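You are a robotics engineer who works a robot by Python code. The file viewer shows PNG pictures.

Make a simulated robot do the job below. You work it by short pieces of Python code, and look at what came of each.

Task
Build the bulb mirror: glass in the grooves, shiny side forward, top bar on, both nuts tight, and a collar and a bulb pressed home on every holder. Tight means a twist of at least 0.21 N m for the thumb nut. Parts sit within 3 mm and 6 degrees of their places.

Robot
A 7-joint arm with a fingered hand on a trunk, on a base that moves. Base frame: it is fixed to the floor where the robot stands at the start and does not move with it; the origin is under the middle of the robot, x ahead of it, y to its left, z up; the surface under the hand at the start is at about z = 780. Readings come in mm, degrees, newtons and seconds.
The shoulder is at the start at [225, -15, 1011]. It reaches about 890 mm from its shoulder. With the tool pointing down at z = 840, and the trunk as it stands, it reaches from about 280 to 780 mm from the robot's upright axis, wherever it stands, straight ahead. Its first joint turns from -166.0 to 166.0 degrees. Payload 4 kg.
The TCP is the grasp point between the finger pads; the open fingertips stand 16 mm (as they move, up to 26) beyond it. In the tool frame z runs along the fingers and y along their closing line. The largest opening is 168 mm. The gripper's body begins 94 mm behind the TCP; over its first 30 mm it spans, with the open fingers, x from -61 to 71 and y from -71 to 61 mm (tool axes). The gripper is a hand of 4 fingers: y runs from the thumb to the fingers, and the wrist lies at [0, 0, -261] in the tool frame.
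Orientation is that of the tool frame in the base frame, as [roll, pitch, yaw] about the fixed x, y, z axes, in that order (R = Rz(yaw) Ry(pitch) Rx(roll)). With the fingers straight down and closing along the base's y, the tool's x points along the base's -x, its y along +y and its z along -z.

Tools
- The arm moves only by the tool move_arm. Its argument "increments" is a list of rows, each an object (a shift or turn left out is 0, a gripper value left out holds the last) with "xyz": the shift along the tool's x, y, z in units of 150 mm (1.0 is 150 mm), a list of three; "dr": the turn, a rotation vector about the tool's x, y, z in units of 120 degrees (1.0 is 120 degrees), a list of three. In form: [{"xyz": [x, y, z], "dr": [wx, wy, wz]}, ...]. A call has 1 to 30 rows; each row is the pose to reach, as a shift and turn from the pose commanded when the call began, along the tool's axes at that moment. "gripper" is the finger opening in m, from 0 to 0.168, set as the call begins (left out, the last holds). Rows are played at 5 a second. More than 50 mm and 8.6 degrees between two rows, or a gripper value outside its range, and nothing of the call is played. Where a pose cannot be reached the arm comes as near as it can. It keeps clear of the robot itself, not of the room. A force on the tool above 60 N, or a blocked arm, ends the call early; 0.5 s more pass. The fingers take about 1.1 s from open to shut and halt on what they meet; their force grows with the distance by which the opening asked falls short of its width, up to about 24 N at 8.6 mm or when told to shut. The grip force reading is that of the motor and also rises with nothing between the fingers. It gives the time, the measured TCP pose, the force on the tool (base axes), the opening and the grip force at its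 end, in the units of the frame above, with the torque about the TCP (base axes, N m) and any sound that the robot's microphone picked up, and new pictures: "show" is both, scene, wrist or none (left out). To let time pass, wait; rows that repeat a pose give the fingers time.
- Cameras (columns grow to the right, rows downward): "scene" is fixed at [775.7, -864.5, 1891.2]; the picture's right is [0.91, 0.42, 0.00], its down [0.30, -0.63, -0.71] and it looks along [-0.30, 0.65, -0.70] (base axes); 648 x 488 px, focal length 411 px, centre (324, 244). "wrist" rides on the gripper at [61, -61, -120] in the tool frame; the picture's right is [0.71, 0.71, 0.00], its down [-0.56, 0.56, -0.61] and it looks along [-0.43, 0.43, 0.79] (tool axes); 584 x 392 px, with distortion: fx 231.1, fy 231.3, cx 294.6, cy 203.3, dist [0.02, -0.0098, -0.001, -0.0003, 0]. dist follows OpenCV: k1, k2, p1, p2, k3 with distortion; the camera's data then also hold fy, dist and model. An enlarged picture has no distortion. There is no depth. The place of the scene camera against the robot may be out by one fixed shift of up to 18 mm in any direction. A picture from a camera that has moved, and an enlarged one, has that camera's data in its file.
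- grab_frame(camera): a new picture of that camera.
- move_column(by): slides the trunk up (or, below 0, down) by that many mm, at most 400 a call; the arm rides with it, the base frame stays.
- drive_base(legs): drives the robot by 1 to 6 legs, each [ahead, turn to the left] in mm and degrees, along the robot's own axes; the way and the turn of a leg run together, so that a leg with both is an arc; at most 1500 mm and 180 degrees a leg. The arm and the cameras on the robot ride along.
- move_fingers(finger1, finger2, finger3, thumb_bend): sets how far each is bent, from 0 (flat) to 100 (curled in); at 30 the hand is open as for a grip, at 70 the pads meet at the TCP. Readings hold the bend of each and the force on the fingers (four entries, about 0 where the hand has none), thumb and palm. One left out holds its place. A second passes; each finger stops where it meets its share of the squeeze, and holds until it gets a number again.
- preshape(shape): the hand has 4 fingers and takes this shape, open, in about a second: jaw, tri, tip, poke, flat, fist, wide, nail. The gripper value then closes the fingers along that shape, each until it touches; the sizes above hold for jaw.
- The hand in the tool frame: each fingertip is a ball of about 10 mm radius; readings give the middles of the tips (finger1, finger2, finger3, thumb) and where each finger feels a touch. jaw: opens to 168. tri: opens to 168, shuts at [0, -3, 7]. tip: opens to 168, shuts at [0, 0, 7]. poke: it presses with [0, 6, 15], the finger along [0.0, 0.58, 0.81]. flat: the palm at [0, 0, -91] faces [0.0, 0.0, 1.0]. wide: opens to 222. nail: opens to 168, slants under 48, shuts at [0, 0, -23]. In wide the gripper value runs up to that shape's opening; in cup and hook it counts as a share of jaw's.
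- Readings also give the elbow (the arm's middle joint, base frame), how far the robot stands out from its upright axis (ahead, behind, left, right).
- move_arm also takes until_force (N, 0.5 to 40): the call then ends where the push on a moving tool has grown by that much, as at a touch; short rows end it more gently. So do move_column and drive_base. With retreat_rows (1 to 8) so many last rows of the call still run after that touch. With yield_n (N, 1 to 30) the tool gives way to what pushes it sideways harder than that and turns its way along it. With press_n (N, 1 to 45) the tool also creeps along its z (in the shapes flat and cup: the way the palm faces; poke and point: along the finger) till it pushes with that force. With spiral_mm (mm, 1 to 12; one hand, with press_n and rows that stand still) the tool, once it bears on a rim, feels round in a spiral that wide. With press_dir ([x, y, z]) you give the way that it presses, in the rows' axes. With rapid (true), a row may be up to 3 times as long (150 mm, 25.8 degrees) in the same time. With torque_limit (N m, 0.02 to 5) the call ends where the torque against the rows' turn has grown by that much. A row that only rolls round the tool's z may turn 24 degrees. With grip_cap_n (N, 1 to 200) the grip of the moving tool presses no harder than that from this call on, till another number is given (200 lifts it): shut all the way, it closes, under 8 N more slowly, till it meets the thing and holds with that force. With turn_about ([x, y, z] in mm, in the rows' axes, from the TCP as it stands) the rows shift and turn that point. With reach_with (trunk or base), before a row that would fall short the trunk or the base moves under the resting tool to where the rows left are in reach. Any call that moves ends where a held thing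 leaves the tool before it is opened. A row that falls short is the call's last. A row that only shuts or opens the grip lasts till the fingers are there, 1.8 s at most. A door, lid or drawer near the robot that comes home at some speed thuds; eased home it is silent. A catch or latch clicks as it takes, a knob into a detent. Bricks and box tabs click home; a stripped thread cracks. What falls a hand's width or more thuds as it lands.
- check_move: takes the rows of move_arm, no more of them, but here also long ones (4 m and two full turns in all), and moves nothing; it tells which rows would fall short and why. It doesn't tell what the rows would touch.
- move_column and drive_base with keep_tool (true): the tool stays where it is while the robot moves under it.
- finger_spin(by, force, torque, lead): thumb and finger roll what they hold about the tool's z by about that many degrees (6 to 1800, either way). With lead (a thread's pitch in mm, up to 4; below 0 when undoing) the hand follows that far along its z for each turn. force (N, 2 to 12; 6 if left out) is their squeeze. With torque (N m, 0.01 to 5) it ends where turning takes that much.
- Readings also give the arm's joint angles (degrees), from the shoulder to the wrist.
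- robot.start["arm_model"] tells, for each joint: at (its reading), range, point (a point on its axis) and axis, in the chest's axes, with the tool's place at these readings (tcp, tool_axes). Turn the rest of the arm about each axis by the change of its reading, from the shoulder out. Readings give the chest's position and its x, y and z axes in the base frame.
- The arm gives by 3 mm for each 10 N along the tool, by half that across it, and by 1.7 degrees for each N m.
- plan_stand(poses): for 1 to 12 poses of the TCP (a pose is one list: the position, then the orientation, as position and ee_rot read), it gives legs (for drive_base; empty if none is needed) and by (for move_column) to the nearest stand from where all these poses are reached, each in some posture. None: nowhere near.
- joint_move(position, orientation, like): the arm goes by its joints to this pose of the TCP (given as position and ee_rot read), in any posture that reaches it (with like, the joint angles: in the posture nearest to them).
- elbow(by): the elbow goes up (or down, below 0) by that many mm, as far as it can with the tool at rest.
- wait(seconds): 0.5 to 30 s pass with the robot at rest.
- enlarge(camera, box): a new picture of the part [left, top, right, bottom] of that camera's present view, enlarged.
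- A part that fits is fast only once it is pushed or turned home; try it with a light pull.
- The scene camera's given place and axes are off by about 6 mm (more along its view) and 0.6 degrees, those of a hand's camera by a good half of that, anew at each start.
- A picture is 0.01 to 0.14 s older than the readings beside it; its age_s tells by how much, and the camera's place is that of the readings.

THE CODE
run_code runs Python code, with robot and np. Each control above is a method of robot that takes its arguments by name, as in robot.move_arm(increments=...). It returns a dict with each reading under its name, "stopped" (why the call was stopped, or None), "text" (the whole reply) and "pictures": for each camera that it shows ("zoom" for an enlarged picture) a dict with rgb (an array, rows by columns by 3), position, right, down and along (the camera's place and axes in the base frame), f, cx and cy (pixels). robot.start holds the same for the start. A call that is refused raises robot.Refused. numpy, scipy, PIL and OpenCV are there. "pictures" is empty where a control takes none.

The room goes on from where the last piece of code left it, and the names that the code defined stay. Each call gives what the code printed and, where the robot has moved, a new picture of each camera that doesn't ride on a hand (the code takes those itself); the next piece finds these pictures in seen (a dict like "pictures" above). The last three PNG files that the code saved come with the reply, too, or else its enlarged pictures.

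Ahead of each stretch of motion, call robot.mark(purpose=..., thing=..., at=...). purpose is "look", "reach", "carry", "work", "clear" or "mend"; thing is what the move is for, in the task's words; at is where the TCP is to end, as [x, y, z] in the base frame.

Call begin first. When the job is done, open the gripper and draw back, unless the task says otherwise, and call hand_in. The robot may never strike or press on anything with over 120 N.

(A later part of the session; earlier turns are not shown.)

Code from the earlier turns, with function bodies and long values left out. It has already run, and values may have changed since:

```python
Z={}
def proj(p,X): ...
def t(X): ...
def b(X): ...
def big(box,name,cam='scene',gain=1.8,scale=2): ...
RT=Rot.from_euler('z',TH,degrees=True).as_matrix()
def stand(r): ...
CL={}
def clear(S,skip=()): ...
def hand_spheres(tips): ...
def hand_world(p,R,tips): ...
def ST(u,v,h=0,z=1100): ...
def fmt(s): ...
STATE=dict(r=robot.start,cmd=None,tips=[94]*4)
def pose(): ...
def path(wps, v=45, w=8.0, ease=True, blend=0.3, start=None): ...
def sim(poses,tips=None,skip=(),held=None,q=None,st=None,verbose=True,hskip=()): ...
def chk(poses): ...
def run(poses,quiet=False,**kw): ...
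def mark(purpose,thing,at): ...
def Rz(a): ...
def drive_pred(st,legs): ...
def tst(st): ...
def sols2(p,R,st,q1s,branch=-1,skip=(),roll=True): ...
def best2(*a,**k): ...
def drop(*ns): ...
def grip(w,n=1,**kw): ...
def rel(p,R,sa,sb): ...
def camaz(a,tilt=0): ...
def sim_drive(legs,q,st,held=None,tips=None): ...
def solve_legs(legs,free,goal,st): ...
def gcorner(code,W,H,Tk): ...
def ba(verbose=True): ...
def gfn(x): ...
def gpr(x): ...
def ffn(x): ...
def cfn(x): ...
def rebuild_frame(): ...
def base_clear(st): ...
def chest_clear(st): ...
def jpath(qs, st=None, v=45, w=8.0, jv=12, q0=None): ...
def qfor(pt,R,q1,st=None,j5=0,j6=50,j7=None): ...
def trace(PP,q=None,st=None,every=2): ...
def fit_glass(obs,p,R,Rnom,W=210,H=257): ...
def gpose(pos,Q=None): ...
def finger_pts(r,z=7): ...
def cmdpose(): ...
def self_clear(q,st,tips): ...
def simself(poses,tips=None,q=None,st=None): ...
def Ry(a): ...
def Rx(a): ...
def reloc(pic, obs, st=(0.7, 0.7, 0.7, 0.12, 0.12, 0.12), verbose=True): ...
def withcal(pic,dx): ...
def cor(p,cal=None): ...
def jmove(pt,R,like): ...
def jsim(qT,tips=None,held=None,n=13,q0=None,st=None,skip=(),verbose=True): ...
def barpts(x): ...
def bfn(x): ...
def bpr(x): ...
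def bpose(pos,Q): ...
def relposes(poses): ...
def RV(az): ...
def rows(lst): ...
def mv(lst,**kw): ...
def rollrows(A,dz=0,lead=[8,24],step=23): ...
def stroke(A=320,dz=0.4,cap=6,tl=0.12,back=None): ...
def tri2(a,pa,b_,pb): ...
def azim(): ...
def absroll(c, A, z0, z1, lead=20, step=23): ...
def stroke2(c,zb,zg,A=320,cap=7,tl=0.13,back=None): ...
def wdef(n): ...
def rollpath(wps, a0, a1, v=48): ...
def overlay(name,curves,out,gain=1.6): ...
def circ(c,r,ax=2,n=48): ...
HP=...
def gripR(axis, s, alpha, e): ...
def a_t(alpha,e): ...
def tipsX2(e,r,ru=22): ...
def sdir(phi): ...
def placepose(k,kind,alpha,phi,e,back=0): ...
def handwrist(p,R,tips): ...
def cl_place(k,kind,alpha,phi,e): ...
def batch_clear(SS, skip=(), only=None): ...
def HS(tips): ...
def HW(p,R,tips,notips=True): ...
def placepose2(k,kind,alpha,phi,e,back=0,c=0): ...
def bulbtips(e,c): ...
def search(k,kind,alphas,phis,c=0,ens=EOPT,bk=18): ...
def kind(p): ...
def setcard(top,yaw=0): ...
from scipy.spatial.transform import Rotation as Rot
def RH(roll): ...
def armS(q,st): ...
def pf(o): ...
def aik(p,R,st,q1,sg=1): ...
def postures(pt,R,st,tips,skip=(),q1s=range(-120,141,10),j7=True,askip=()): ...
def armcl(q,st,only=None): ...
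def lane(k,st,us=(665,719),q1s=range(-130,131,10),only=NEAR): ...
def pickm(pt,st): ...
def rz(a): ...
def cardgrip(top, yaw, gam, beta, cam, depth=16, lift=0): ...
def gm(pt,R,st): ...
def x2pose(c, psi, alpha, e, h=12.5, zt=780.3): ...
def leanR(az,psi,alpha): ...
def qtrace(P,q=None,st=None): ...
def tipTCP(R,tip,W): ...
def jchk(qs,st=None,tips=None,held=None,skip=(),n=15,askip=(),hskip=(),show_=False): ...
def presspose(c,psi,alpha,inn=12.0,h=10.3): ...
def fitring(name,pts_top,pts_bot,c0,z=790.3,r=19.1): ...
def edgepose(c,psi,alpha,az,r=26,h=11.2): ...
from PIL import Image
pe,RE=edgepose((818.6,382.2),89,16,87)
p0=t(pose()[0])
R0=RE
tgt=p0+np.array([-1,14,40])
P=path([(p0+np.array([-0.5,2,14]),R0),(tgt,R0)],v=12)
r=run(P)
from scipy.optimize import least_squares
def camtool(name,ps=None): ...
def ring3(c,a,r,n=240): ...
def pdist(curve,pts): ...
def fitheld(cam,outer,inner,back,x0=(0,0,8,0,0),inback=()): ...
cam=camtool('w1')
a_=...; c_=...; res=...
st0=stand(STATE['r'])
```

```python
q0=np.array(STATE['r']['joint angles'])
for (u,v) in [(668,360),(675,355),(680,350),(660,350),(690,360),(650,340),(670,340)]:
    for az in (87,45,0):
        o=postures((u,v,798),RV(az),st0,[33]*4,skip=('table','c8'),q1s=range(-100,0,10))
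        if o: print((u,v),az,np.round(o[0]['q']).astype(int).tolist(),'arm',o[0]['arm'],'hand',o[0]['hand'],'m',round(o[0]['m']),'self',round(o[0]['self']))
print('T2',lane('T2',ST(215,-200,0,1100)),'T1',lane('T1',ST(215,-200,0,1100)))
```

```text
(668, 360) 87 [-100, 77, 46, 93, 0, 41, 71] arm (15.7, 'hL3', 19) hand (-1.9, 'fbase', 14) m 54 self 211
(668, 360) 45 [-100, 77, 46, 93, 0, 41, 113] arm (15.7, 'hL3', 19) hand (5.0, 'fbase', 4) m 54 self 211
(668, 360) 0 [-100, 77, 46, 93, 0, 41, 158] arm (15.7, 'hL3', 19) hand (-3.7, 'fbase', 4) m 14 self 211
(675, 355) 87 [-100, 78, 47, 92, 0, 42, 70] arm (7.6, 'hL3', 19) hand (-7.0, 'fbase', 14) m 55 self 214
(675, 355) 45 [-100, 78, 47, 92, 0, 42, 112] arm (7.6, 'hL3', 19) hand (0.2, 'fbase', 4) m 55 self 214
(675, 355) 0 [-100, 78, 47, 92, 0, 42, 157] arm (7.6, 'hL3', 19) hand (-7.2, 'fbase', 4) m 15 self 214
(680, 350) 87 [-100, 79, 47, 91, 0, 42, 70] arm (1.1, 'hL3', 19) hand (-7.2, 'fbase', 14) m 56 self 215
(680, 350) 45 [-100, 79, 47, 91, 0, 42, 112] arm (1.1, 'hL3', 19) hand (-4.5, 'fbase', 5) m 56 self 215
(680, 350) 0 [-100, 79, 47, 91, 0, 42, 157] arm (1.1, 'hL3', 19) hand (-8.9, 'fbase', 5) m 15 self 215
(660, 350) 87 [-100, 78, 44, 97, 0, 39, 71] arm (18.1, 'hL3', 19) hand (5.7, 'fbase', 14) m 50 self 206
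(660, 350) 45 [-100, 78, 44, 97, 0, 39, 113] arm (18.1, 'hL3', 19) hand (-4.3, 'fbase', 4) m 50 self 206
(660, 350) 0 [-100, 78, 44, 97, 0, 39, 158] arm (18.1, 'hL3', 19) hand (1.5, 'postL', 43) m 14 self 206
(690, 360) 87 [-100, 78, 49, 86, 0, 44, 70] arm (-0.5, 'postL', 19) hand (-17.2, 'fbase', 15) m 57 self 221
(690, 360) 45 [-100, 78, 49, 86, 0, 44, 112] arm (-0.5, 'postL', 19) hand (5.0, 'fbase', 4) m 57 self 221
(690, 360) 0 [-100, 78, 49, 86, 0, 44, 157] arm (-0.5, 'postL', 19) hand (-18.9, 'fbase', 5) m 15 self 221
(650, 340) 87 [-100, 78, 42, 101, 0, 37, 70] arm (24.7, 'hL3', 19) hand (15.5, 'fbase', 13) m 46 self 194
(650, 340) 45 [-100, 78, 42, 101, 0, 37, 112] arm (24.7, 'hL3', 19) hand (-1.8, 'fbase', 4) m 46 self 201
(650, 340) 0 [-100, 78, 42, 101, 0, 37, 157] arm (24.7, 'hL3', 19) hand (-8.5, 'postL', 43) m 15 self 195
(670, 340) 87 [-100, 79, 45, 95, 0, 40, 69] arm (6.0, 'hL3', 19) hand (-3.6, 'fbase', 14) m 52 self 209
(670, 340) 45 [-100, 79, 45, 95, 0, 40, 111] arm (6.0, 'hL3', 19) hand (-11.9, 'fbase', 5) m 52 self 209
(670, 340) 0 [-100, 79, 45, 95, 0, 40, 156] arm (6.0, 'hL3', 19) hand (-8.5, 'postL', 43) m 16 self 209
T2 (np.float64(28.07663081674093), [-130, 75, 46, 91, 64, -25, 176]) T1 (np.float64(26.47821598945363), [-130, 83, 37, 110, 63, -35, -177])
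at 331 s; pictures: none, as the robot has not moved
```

```python
HELD=np.array([[-3.6+19*np.cos(a)*0.75,0.8+19*np.sin(a)*0.75,9,7] for a in np.linspace(0,2*np.pi,8,endpoint=False)])
for (u,v) in [(645,345),(640,340),(648,350),(645,330),(650,360),(640,355)]:
    for az in (90,):
        Rv=RV(az)
        wps=[((745,425,850),leanR(az,89,13)),((u+8,v+55,850),leanR(az,89,5)),((u,v,825),Rv),((u,v,799),Rv)]
        P=path(wps,v=40)
        print((u,v),az,end=' ')
        s=sim(P,tips=[33]*4,skip=('table','c8'),held=HELD)
        Q,e=qtrace(P); print('   armS',min(clear(armS(q,st0))[0] for q in Q), 'final hand',clear(hand_world(*P[-1],[33]*4),skip=('table','c8'))[:2])
```

```text
(645, 345) 90 sim rows 9 err 0.0001 margin 37 arm (30.3, 'hL3', 19, 8) hand (16.9, 'hL1', 13, 6) held (30.7, 'cbase', 5, 8) q [-89, 65, 37, 110, 0, 33, 69]
   armS (30.3, 'hL3', 19) final hand [(17.9, 'fbase', 13), (20.7, 'cbase', 26)]
(640, 340) 90 sim rows 9 err 0.0001 margin 35 arm (29.4, 'card', 18, 8) hand (16.5, 'cbase', 26, 8) held (25.7, 'cbase', 5, 8) q [-90, 66, 37, 112, 0, 32, 69]
   armS (29.4, 'card', 18) final hand [(16.5, 'cbase', 26), (21.5, 'fbase', 13)]
(648, 350) 90 sim rows 9 err 0.0002 margin 38 arm (28.8, 'hL3', 19, 8) hand (13.9, 'hL1', 13, 6) held (33.8, 'cbase', 5, 8) q [-89, 64, 38, 109, 0, 33, 70]
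   armS (28.8, 'hL3', 19) final hand [(15.7, 'fbase', 14), (21.2, 'hL1', 12)]
(645, 330) 90 sim rows 9 err 0.0001 margin 35 arm (28.1, 'hL3', 19, 8) hand (16.1, 'postL', 13, 4) held (30.3, 'cbase', 5, 8) q [-89, 67, 36, 112, 0, 32, 67]
   armS (28.1, 'hL3', 19) final hand [(17.9, 'fbase', 13), (20.3, 'cbase', 26)]
(650, 360) 90 sim rows 9 err 0.0002 margin 40 arm (30.6, 'hL3', 19, 8) hand (13.2, 'hL1', 13, 6) held (34.4, 'fbase', 3, 0) q [-89, 63, 39, 107, 0, 34, 71]
   armS (30.6, 'hL3', 19) final hand [(13.7, 'fbase', 14), (20.7, 'hL1', 12)]
(640, 355) 90 sim rows 9 err 0.0002 margin 37 arm (28.7, 'card', 18, 8) hand (16.8, 'cbase', 26, 8) held (26.1, 'cbase', 5, 8) q [-90, 64, 38, 110, 0, 33, 71]
   armS (28.7, 'card', 18) final hand [(16.8, 'cbase', 26), (21.5, 'fbase', 13)]
at 331 s; pictures: none, as the robot has not moved
```

```python
S2p=ST(215,-200,0,1100)
for k in ('T2','T1'):
  for roll in (0,90,-90,180):
    out=[]
    for u in (640,665,690,719):
        out.append(clear(hand_world(b(np.array([u,*HP[k]])),RH(roll),[27]*4),skip=('bar','hT1','hT2'))[0])
    print(k,roll,out)
H=hand_spheres([27]*4)
print(np.round(H,0).tolist())
```

```text
T2 0 [(10.5, 'card', 11), (9.1, 'card', 28), (13.1, 'card', 29), (15.2, 'glass', 17)]
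T2 90 [(10.5, 'card', 21), (9.1, 'card', 38), (13.1, 'card', 39), (15.2, 'glass', 27)]
T2 -90 [(10.5, 'card', 1), (9.1, 'card', 18), (13.1, 'card', 19), (15.2, 'glass', 7)]
T2 180 [(-1.8, 'card', 43), (-21.0, 'card', 43), (-10.0, 'card', 44), (15.2, 'glass', 37)]
T1 0 [(10.5, 'card', 21), (9.4, 'card', 28), (13.2, 'card', 29), (15.2, 'glass', 17)]
T1 90 [(10.5, 'card', 31), (9.4, 'card', 38), (13.2, 'card', 39), (15.2, 'glass', 27)]
T1 -90 [(10.5, 'card', 11), (9.4, 'card', 18), (13.2, 'card', 19), (15.2, 'glass', 7)]
T1 180 [(0.4, 'card', 43), (-21.2, 'card', 43), (-12.1, 'card', 44), (15.2, 'glass', 7)]
[[42.0, 0.0, -103.0, 15.0], [49.0, 0.0, -83.0, 13.0], [55.0, 0.0, -62.0, 13.0], [62.0, 0.0, -42.0, 13.0], [49.0, 0.0, -25.0, 11.0], [39.0, 0.0, -10.0, 10.0], [32.0, 0.0, -0.0, 10.0], [27.0, 0.0, 7.0, 9.0], [36.0, 0.0, -116.0, 23.0], [26.0, 0.0, -138.0, 26.0], [0.0, 42.0, -103.0, 15.0], [0.0, 49.0, -83.0, 13.0], [0.0, 55.0, -62.0, 13.0], [0.0, 62.0, -42.0, 13.0], [0.0, 49.0, -25.0, 11.0], [0.0, 39.0, -10.0, 10.0], [0.0, 32.0, -0.0, 10.0], [0.0, 27.0, 7.0, 9.0], [0.0, 36.0, -116.0, 23.0], [0.0, 26.0, -138.0, 26.0], [-42.0, 0.0, -103.0, 15.0], [-49.0, 0.0, -83.0, 13.0], [-55.0, 0.0, -62.0, 13.0], [-62.0, 0.0, -42.0, 13.0], [-49.0, 0.0, -25.0, 11.0], [-39.0, 0.0, -10.0, 10.0], [-32.0, 0.0, -0.0, 10.0], [-27.0, 0.0, 7.0, 9.0], [-36.0, 0.0, -116.0, 23.0], [-26.0, 0.0, -138.0, 26.0], [0.0, -42.0, -103.0, 15.0], [0.0, -49.0, -83.0, 13.0], [0.0, -55.0, -62.0, 13.0], [0.0, -62.0, -42.0, 13.0], [0.0, -49.0, -25.0, 11.0], [0.0, -39.0, -10.0, 10.0], [0.0, -32.0, -0.0, 10.0], [0.0, -27.0, 7.0, 9.0], [0.0, -36.0, -116.0, 23.0], [0.0, -26.0, -138.0, 26.0], [0.0, 0.0, -128.0, 37.0], [0.0, 0.0, -160.0, 36.0], [0.0, 0.0, -185.0, 34.0], [65.0, -65.0, -128.0, 19.0], [45.0, -45.0, -134.0, 10.0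]]
at 331 s; pictures: none, as the robot has not moved
```

```python
u,v,az=644,345,90
Rv=RV(az)
wps=[((745,428,852),leanR(az,89,13)),((u+6,v+62,852),leanR(az,89,5)),((u,v,815),Rv)]
P=path(wps,v=32,w=6)
s=sim(P,tips=STATE['tips'],skip=('table','c8'),held=HELD)
mark('carry','collar',(u,v,799))
r=run(P)
print(r['fingertips'], r['finger forces'])
big([100,0,500,330],'w1',cam='wrist')
```

```text
sim rows 10 err 0.0001 margin 36 arm (35.7, 'hL3', 19, 9) hand (21.7, 'hL1', 13, 8) held (34.1, 'fbase', 3, 0) q [-89, 64, 34, 111, 0, 35, 69]
t=333.4 stop: None | tcp [645.04 345.32 813.5 ] z [0.007, -0.002, -1.0] y [0.708, -0.706, 0.007] | F [-0.1   0.58  1.  ] T [-0.0, 0.02, -0.03] | w 34.7 gf 10.4 [7.7, 9.0, 9.1, 0.0, 7.3, 0.1] | q [-86, 62, 34, 113, 0, 34, 70] cz 1093.0
    touch : [[16.3, -0.5, 6.7], [-1.2, 19.0, 5.3], [-20.4, 0.5, 6.3], [-0.1, -19.2, 6.4]]
    joints allow a turn about the tool's z of : [100.0, -250.0]
    stops so far : 1
[[22.4, -0.3, 6.1], [-0.4, 25.9, 6.5], [-27.8, -0.3, 7.0], [0.0, -25.3, 5.8]] [7.7, 9.0, 9.1, 0.0, 7.3, 0.1]
at 333 s; pictures: scene, w1.png
```

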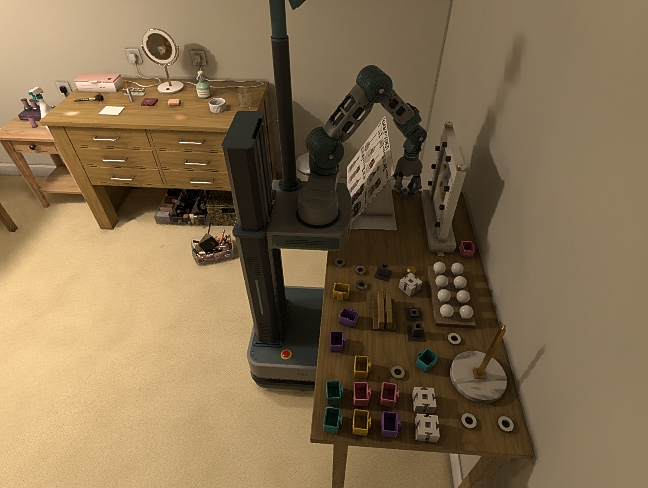

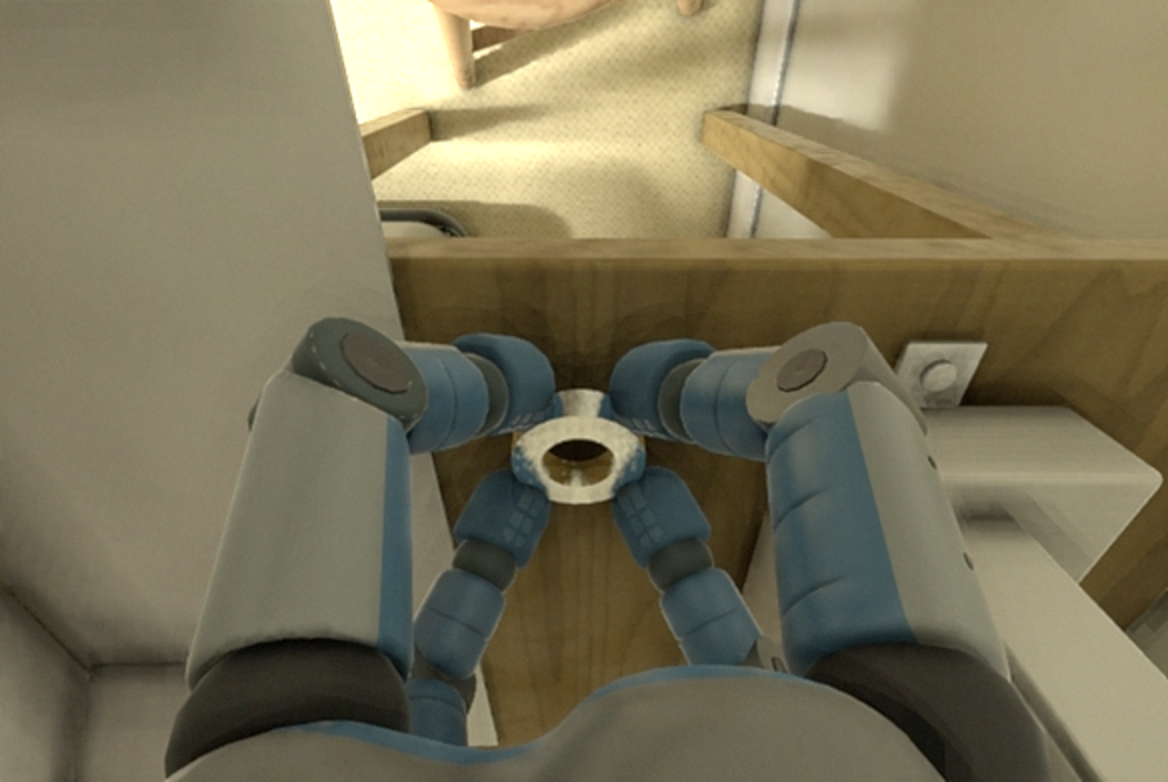

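```python
P=path([((644,345,795),Rv)],v=7)
r=run(P,until_force=1.5)
r=grip(0.048,n=2)
big([190,90,410,260],'w1',cam='wrist')
```

```text
t=335.1 stop: stopped in row 5: the force on the tool changed by as much as was asked; the commanded pose now lies on the row's line, as far along as the tool got | tcp [642.61 344.88 797.9 ] z [-0.006, 0.004, -1.0] y [0.707, -0.707, -0.007] | F [-0.43 -0.26  1.5 ] T [-0.01, 0.06, 0.0] | w 34.4 gf 10.0 [7.6, 8.9, 10.5, 0.0, 7.4, 0.0] | q [-86, 61, 36, 112, 0, 32, 70] cz 1093.0
    touch : [[16.3, -0.6, 7.1], [0.6, 19.0, 6.2], [-21.5, 1.2, 6.5], [-0.8, -19.1, 6.8]]
    joints allow a turn about the tool's z of : [100.0, -250.0]
    stops so far : 1
    stopped in row 5 : the force on the tool changed by as much as was asked; the commanded pose now lies on the row's line, as far along as the tool got
t=336.3 stop: None | tcp [642.52 344.92 797.7 ] z [-0.006, 0.004, -1.0] y [0.707, -0.707, -0.007] | F [ 0.19 -0.61  0.1 ] T [0.03, 0.01, 0.0] | w 50.9 gf 0.1 [0.0, 0.1, 0.2, 0.0, 0.0, 0.0] | q [-86, 61, 36, 113, 0, 32, 70] cz 1093.0
    mean force : [0.04, 0.23, 0.61]
    touch : [None, None, [-37.0, 6.3, 18.2], None]
    joints allow a turn about the tool's z of : [100.0, -250.0]
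    stops so far : 1
    fingertips [[33.4, 0.1, 6.1], [-0.5, 34.1, 6.2], [-35.9, 0.0, 7.5], [-0.3, -33.6, 6.1]]
at 336 s; pictures: scene, w1.png
```

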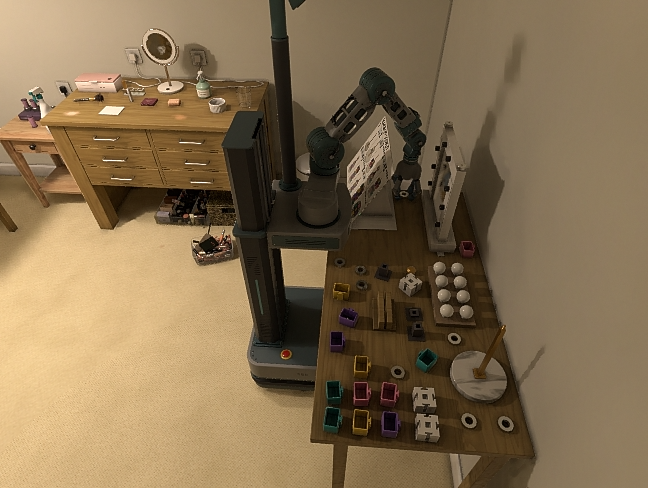

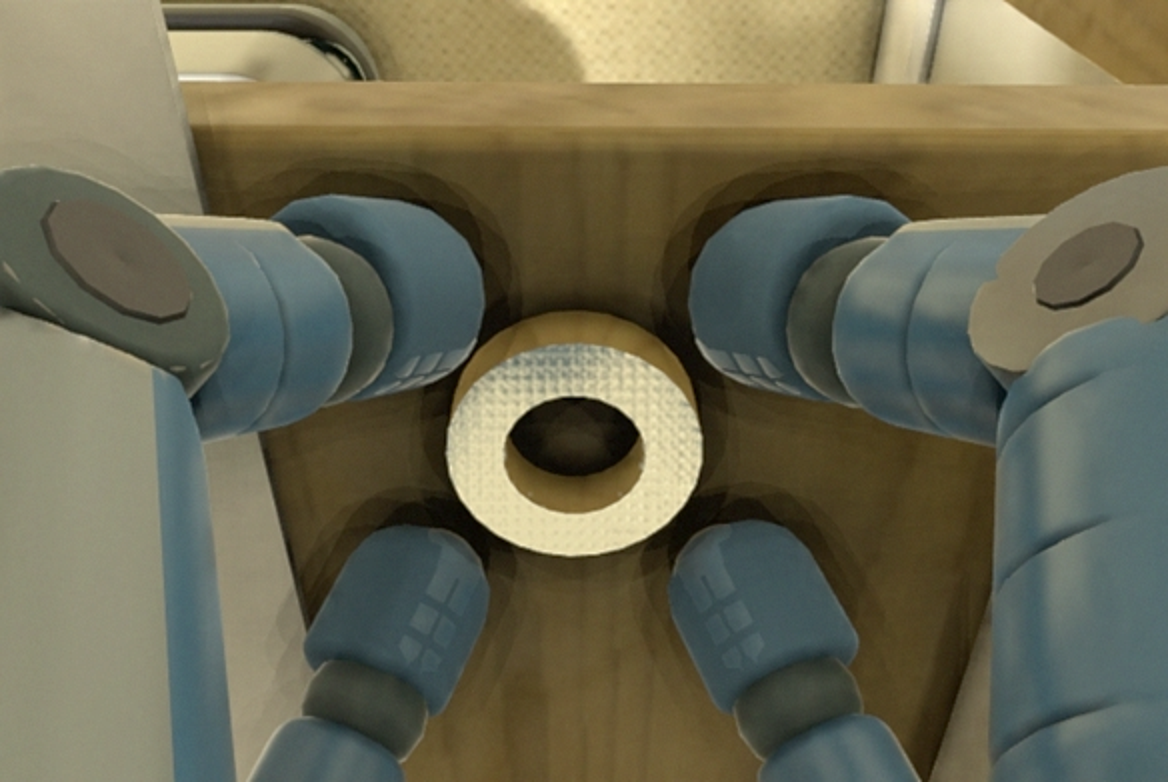

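```python
mark('reach','collar',(643,345,798))
r=grip(0.0,n=3,grip_cap_n=10,press_n=2.5)
big([190,90,410,260],'w1',cam='wrist')
```

```text
t=338.5 stop: None | tcp [642.74 344.94 797.5 ] z [-0.005, 0.005, -1.0] y [0.707, -0.707, -0.007] | F [-0.16 -0.69  3.2 ] T [0.01, -0.03, 0.01] | w 34.5 gf 10.3 [8.2, 8.8, 8.3, 0.0, 8.5, 0.1] | q [-86, 61, 36, 112, 0, 31, 70] cz 1093.0
    mean force : [0.38, -0.03, 2.39]
    touch : [[18.6, -1.2, 8.2], [0.1, 19.1, 7.0], [-19.4, 1.7, 8.0], [-0.8, -17.9, 8.1]]
    joints allow a turn about the tool's z of : [100.0, -250.0]
    stops so far : 1
    fingertips [[23.5, -0.3, 6.6], [-0.4, 25.1, 5.7], [-26.2, -0.7, 6.8], [0.2, -24.6, 5.9]]
at 339 s; pictures: scene, w1.png
```

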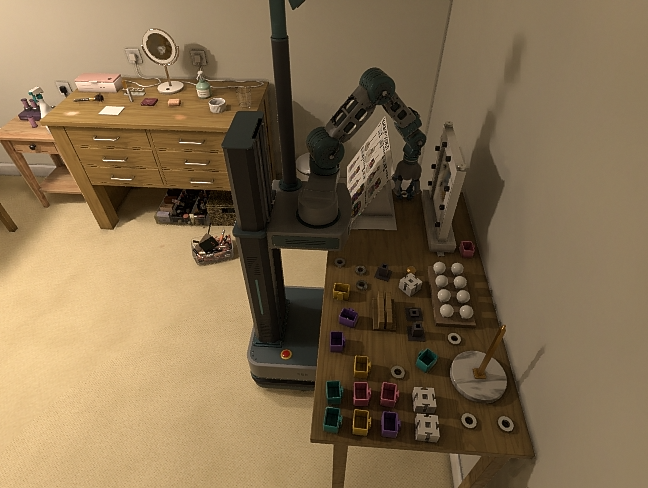

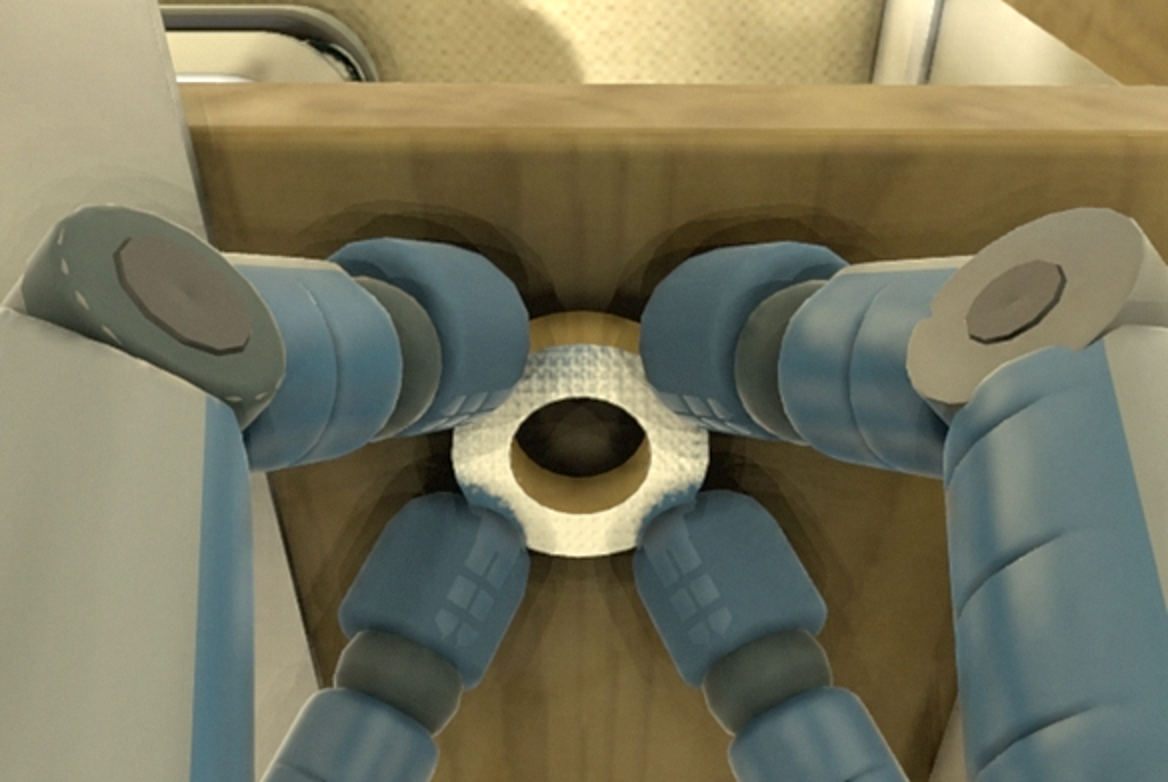

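```python
STATE['tips']=[24,25,26,25]
HELD=np.array([[19*np.cos(a)*0.7,19*np.sin(a)*0.7,12.5,6] for a in np.linspace(0,2*np.pi,8,endpoint=False)])
def RP(pitch,roll=90):
    # tool pitched down from +u by 'pitch' degrees
    return RT@Rot.from_euler('y',pitch,degrees=True).as_matrix()@RT.T@RH(roll)
print(np.abs(RP(90,90)-RV(90)).max())
st0=stand(STATE['r'])
for end,pit in [((670,420,1140),25),((670,400,1140),30),((660,380,1130),35)]:
    wps=[((644,345,825),RP(90)),((646,355,990),RP(88)),((660,380,1085),RP(58)),(end,RP(pit))]
    P=path(wps,v=40,w=7)
    s=sim(P,skip=('table','c8'),held=HELD)
    Q,e=qtrace(P); print('   armS',min(clear(armS(q,st0))[0] for q in Q))
print(np.round(Q[::2]).astype(int))
qd=Q[-1]
for legs,free in [([[-150,40],[-60,-40],[80,-40],[100,40]],[(0,0),(2,0),(3,1)]),
                  ([[-200,50],[0,-100],[170,50]],[(0,0),(2,0),(2,1)]),
                  ([[-220,60],[-0,-60]],None)]:
    if free is None: continue
    L=solve_legs(legs,free,np.array([215,-200,0]),st0); print(L); sim_drive(L,qd,st0,held=HELD)
    print('  chest',min(chest_clear(s_) for s_ in drive_pred(st0,L)))
```

```text
2.220446049250313e-16
sim rows 16 err 0.0000 margin 30 arm (35.5, 'hL3', 19, 0) hand (22.5, 'hL2', 13, 3) held (37.3, 'cbase', 5, 0) q [-113, 51, 7, 114, 54, 8, 72]
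   armS (29.8, 'hL3', 19)
sim rows 15 err 0.0000 margin 32 arm (35.6, 'hL3', 19, 0) hand (22.5, 'hL2', 13, 3) held (37.4, 'cbase', 5, 0) q [-111, 53, 2, 115, 49, 14, 68]
   armS (29.8, 'hL3', 19)
sim rows 15 err 0.0000 margin 30 arm (35.3, 'hL3', 19, 0) hand (22.5, 'hL2', 13, 3) held (37.0, 'cbase', 5, 0) q [-111, 56, -3, 117, 45, 19, 66]
   armS (29.8, 'hL3', 19)
[[ -86   61   36  112    0   31   70]
 [ -86   61   29  113    0   39   70]
 [ -86   60   19  110    1   50   70]
 [ -87   59   11  106    4   59   70]
 [ -92   58    5  106   16   55   66]
 [ -99   56    1  107   28   46   63]
 [-105   56   -2  112   38   33   63]
 [-110   56   -3  116   44   21   66]]
[[-292.5, 40.0], [-60.0, -40.0], [223.1, -40.0], [100.0, 39.9]]
drive end [ 214.98 -200.03   -0.05 1093.  ] base 13 arm (118.4, 'y1', 0) hand (34.3, 'bar', 7) held (38.7, 'bar', 0)
  chest (39.0, 'y1', 2)
[[-291.9, 50.0], [0.0, -100.0], [261.1, 49.9]]
drive end [ 214.96 -200.11   -0.05 1093.  ] base 10 arm (118.4, 'y1', 0) hand (58.4, 'card', 27) held (62.0, 'card', 5)
  chest (39.0, 'y1', 2)
at 339 s; pictures: none, as the robot has not moved
```

```python
wps=[((644,345,825),RP(90)),((646,355,990),RP(88)),((660,380,1085),RP(58)),((670,400,1140),RP(30))]
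P=path(wps,v=40,w=7); Q,e=qtrace(P); qd=Q[-1]
for d0,a in [(80,50),(100,55),(120,60),(60,50)]:
    legs=[[-d0,0],[-200,a],[0,-2*a],[250,a]]
    L=solve_legs(legs,[(1,0),(3,0),(3,1)],np.array([215,-200,0]),st0); print(L); s_=sim_drive(L,qd,st0,held=HELD)
    D=drive_pred(st0,L)
    print('  chest',min(chest_clear(x) for x in D),'min u',min(tst(x)[0] for x in D), [round(base_clear(x)) for x in D[::4]])
# reach of c7, c6 and top holders from the candidate stands
for uv in [(215,-200),(205,-215),(210,-230)]:
    st=ST(*uv,0,1093); print(uv,base_clear(st),lane('T2',st),lane('T1',st),pickm((836.3,-610.5,798),st))
```

```text
[[-80.0, 0.0], [-246.3, 50.0], [0.0, -100.0], [306.6, 49.9]]
drive end [ 214.92 -200.11   -0.05 1093.  ] base 26 arm (118.4, 'y1', 0) hand (65.2, 'hT1', 7) held (63.6, 'hT1', 0)
  chest (39.0, 'y1', 2) min u -54.28695669659291 [26, 49, 128, 211, 279, 329, 341, 287, 252, 283, 330, 331, 325, 241, 170, 138]
[[-100.0, 0.0], [-212.0, 55.0], [0.0, -110.0], [297.5, 54.9]]
drive end [ 214.94 -200.11   -0.05 1093.  ] base 26 arm (118.4, 'y1', 0) hand (61.0, 'hT1', 7) held (60.0, 'hT1', 7)
  chest (39.0, 'y1', 2) min u -38.99496587844566 [26, 50, 120, 200, 262, 302, 328, 304, 245, 245, 300, 311, 319, 312, 224, 157, 137]
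[[-120.0, 0.0], [-180.8, 60.0], [0.0, -120.0], [293.2, 59.9]]
drive end [ 214.93 -200.09   -0.05 1093.  ] base 26 arm (118.4, 'y1', 0) hand (57.9, 'hT1', 7) held (56.5, 'hT1', 7)
  chest (39.0, 'y1', 2) min u -27.61346617645123 [26, 64, 136, 209, 259, 285, 310, 303, 242, 225, 274, 301, 299, 311, 286, 201, 144, 142]
[[-60.0, 0.0], [-257.7, 50.0], [0.0, -100.0], [295.3, 49.9]]
drive end [ 214.99 -200.14   -0.05 1093.  ] base 26 arm (118.4, 'y1', 0) hand (63.9, 'hT1', 7) held (62.4, 'hT1', 0)
  chest (39.0, 'y1', 2) min u -44.28863116259183 [26, 47, 127, 208, 275, 325, 336, 280, 248, 282, 326, 327, 313, 225, 158, 138]
(215, -200) 151.00000000000006 (np.float64(29.196699329570706), [-130, 75, 45, 91, 64, -24, 175]) (np.float64(28.66254927516149), [-130, 83, 36, 110, 62, -35, -178]) 32.6837552537003
(205, -215) 136.0 (np.float64(33.07329275109893), [-130, 75, 48, 84, 62, -23, 172]) (np.float64(33.12872414138763), [-130, 83, 38, 105, 60, -33, 179]) 32.90583489188613
(210, -230) 121.0 (np.float64(31.420855502922258), [-130, 73, 50, 81, 63, -21, 171]) (np.float64(30.80515493405361), [-130, 81, 39, 103, 62, -31, 179]) 41.24614286418351
at 339 s; pictures: none, as the robot has not moved
```

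```python
mark('carry','collar',(670,400,1140))
P1=path([((644,345,822),RP(90))],v=9)
r=run(P1)
print(r['fingertips'])
if min(r['finger forces'][i] for i in (0,1,2,4))>4 and r['width']>30:
    P=path([((646,355,990),RP(88)),((660,380,1085),RP(58)),((670,400,1140),RP(30))],v=40,w=7)
    r=run(P); print(r['fingertips'])
    big([190,90,410,260],'w1',cam='wrist')
```

```text
t=339.8 stop: None | tcp [642.95 344.64 820.6 ] z [-0.005, -0.005, -1.0] y [0.708, -0.706, 0.0] | F [1.02 0.67 0.8 ] T [0.01, -0.0, 0.03] | w 34.5 gf 10.1 [7.4, 8.3, 7.7, 0.0, 7.6, 0.0] | q [-86, 61, 32, 113, 0, 35, 70] cz 1093.0
    touch : [[18.1, -1.6, 8.5], [0.9, 18.3, 7.6], [-19.5, 1.2, 8.2], [-1.3, -17.5, 7.9]]
    joints allow a turn about the tool's z of : [100.0, -250.0]
    stops so far : 1
[[23.5, -0.3, 6.6], [-0.4, 25.1, 5.7], [-26.2, -0.7, 6.8], [0.2, -24.6, 5.9]]
t=344.2 stop: stopped in row 15: the held thing left the tool; the commanded pose is now the measured one | tcp [ 669.38  399.47 1142.  ] z [0.869, -0.001, -0.495] y [0.348, -0.711, 0.612] | F [0.13 0.06 0.  ] T [-0.02, 0.01, 0.0] | w 19.1 gf 0.1 [0.0, 0.0, 0.0, 0.0, 0.0, 0.0] | q [-105, 44, -1, 119, 52, 14, 70] cz 1095.2
    joints allow a turn about the tool's z of : [0.0, -240.0]
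    heard : thud
    stops so far : 1
    stopped in row 15 : the held thing left the tool; the commanded pose is now the measured one
[[18.0, 0.3, 7.1], [0.7, 19.2, 5.8], [-18.2, 0.2, 7.7], [0.3, -19.3, 7.3]]
at 344 s; pictures: scene, w1.png
```

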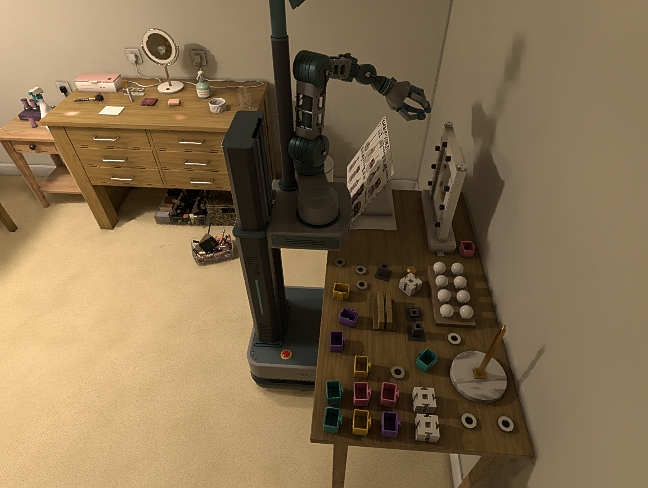

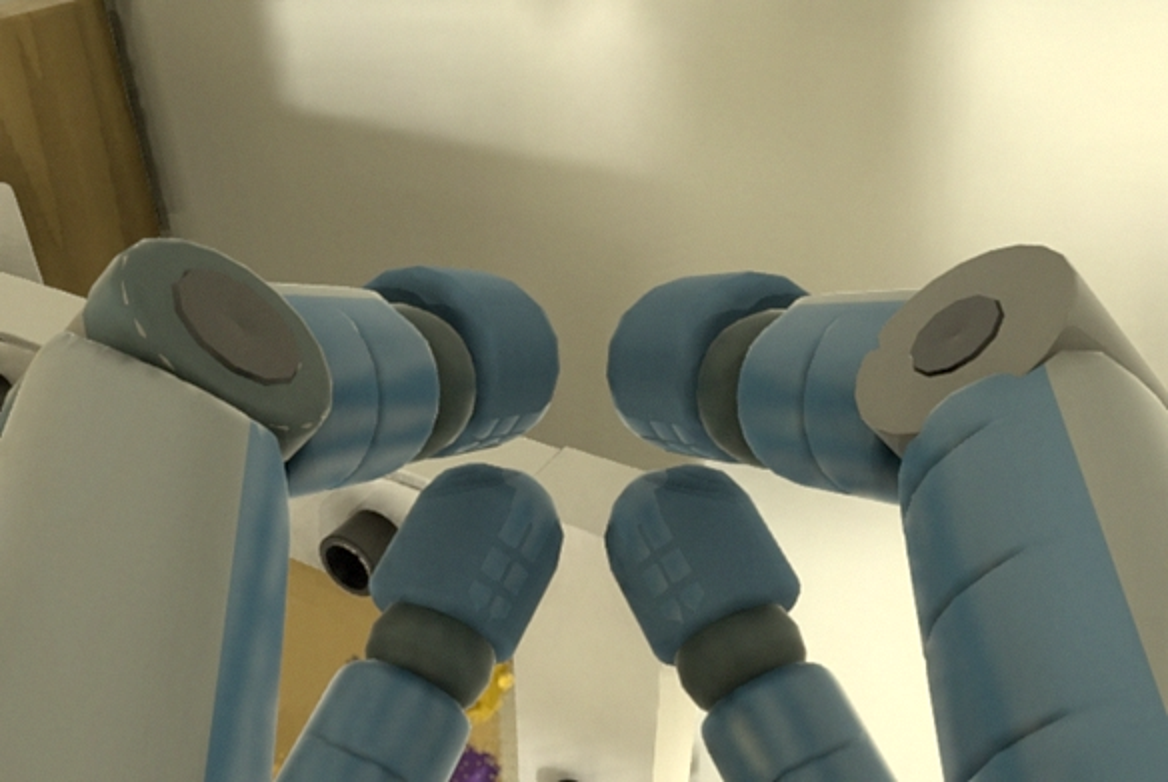

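```python
big([330,140,490,260],'s1',cam='scene',gain=1.9)
big([230,140,430,290],'s2',cam='scene',gain=1.9)
r_=robot.grab_frame(camera='wrist'); pw=r_['pictures']['wrist']; Z['wf']=pw
a=np.clip(np.asarray(pw['rgb']).astype(float)*1.6,0,255).astype(np.uint8)
Image.fromarray(a).resize((1168,784),Image.BICUBIC).save('wf.png')
```

```text
at 346 s; pictures: s1.png, s2.png, wf.png
```

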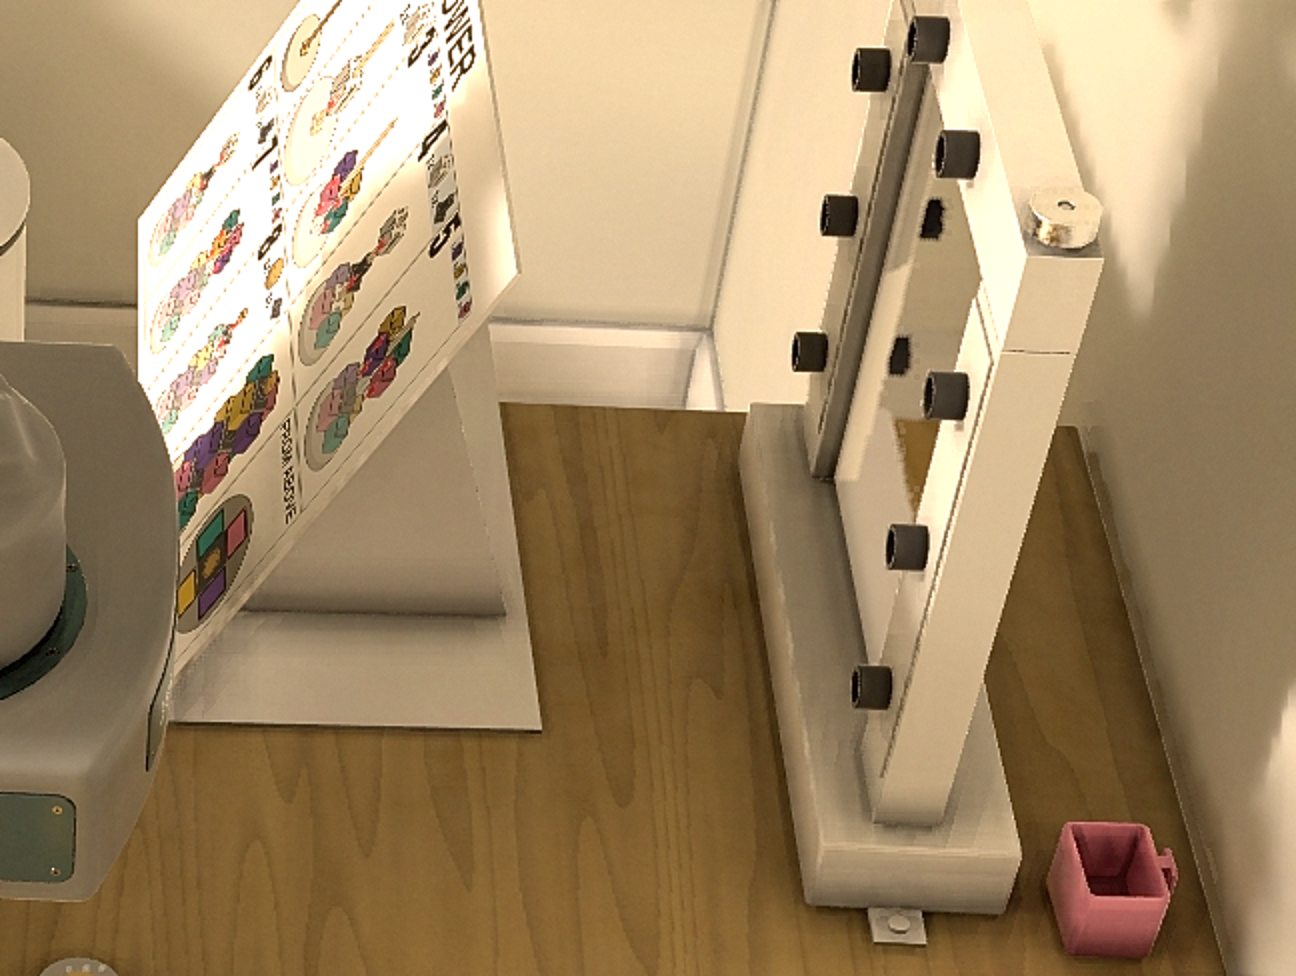

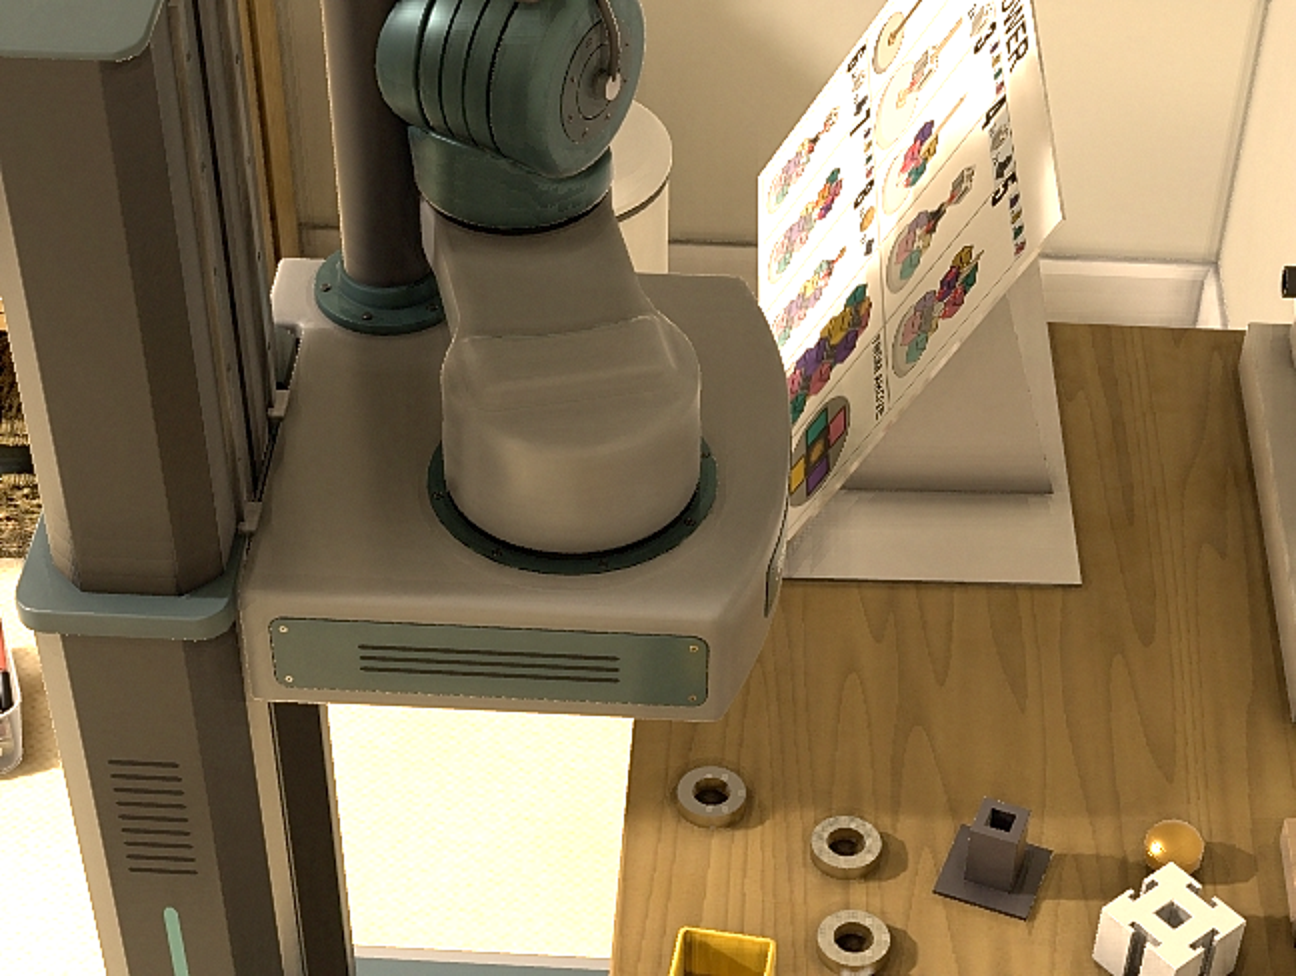

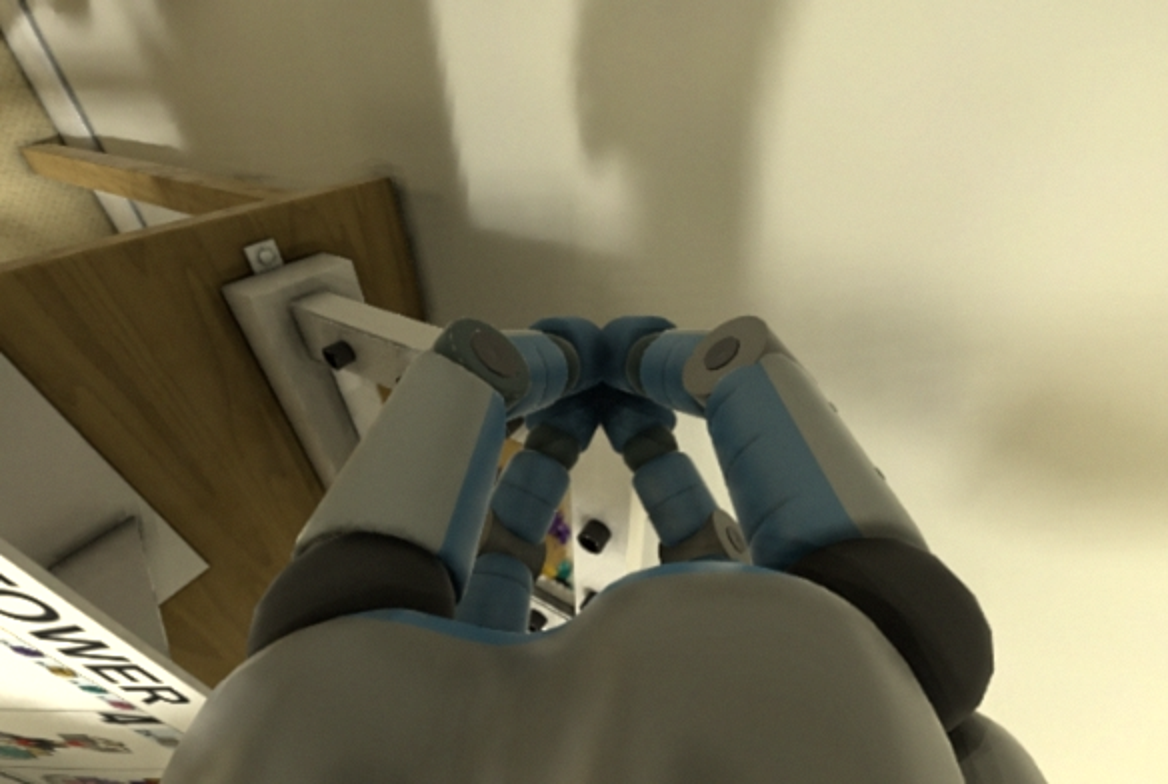

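```python
big([100,170,340,350],'s1',cam='scene',gain=1.2)
big([200,330,560,488],'s2',cam='scene',gain=1.2)
big([0,0,150,150],'w2',cam='wrist',gain=1.6)
```

```text
at 346 s; pictures: s1.png, s2.png, w2.png
```

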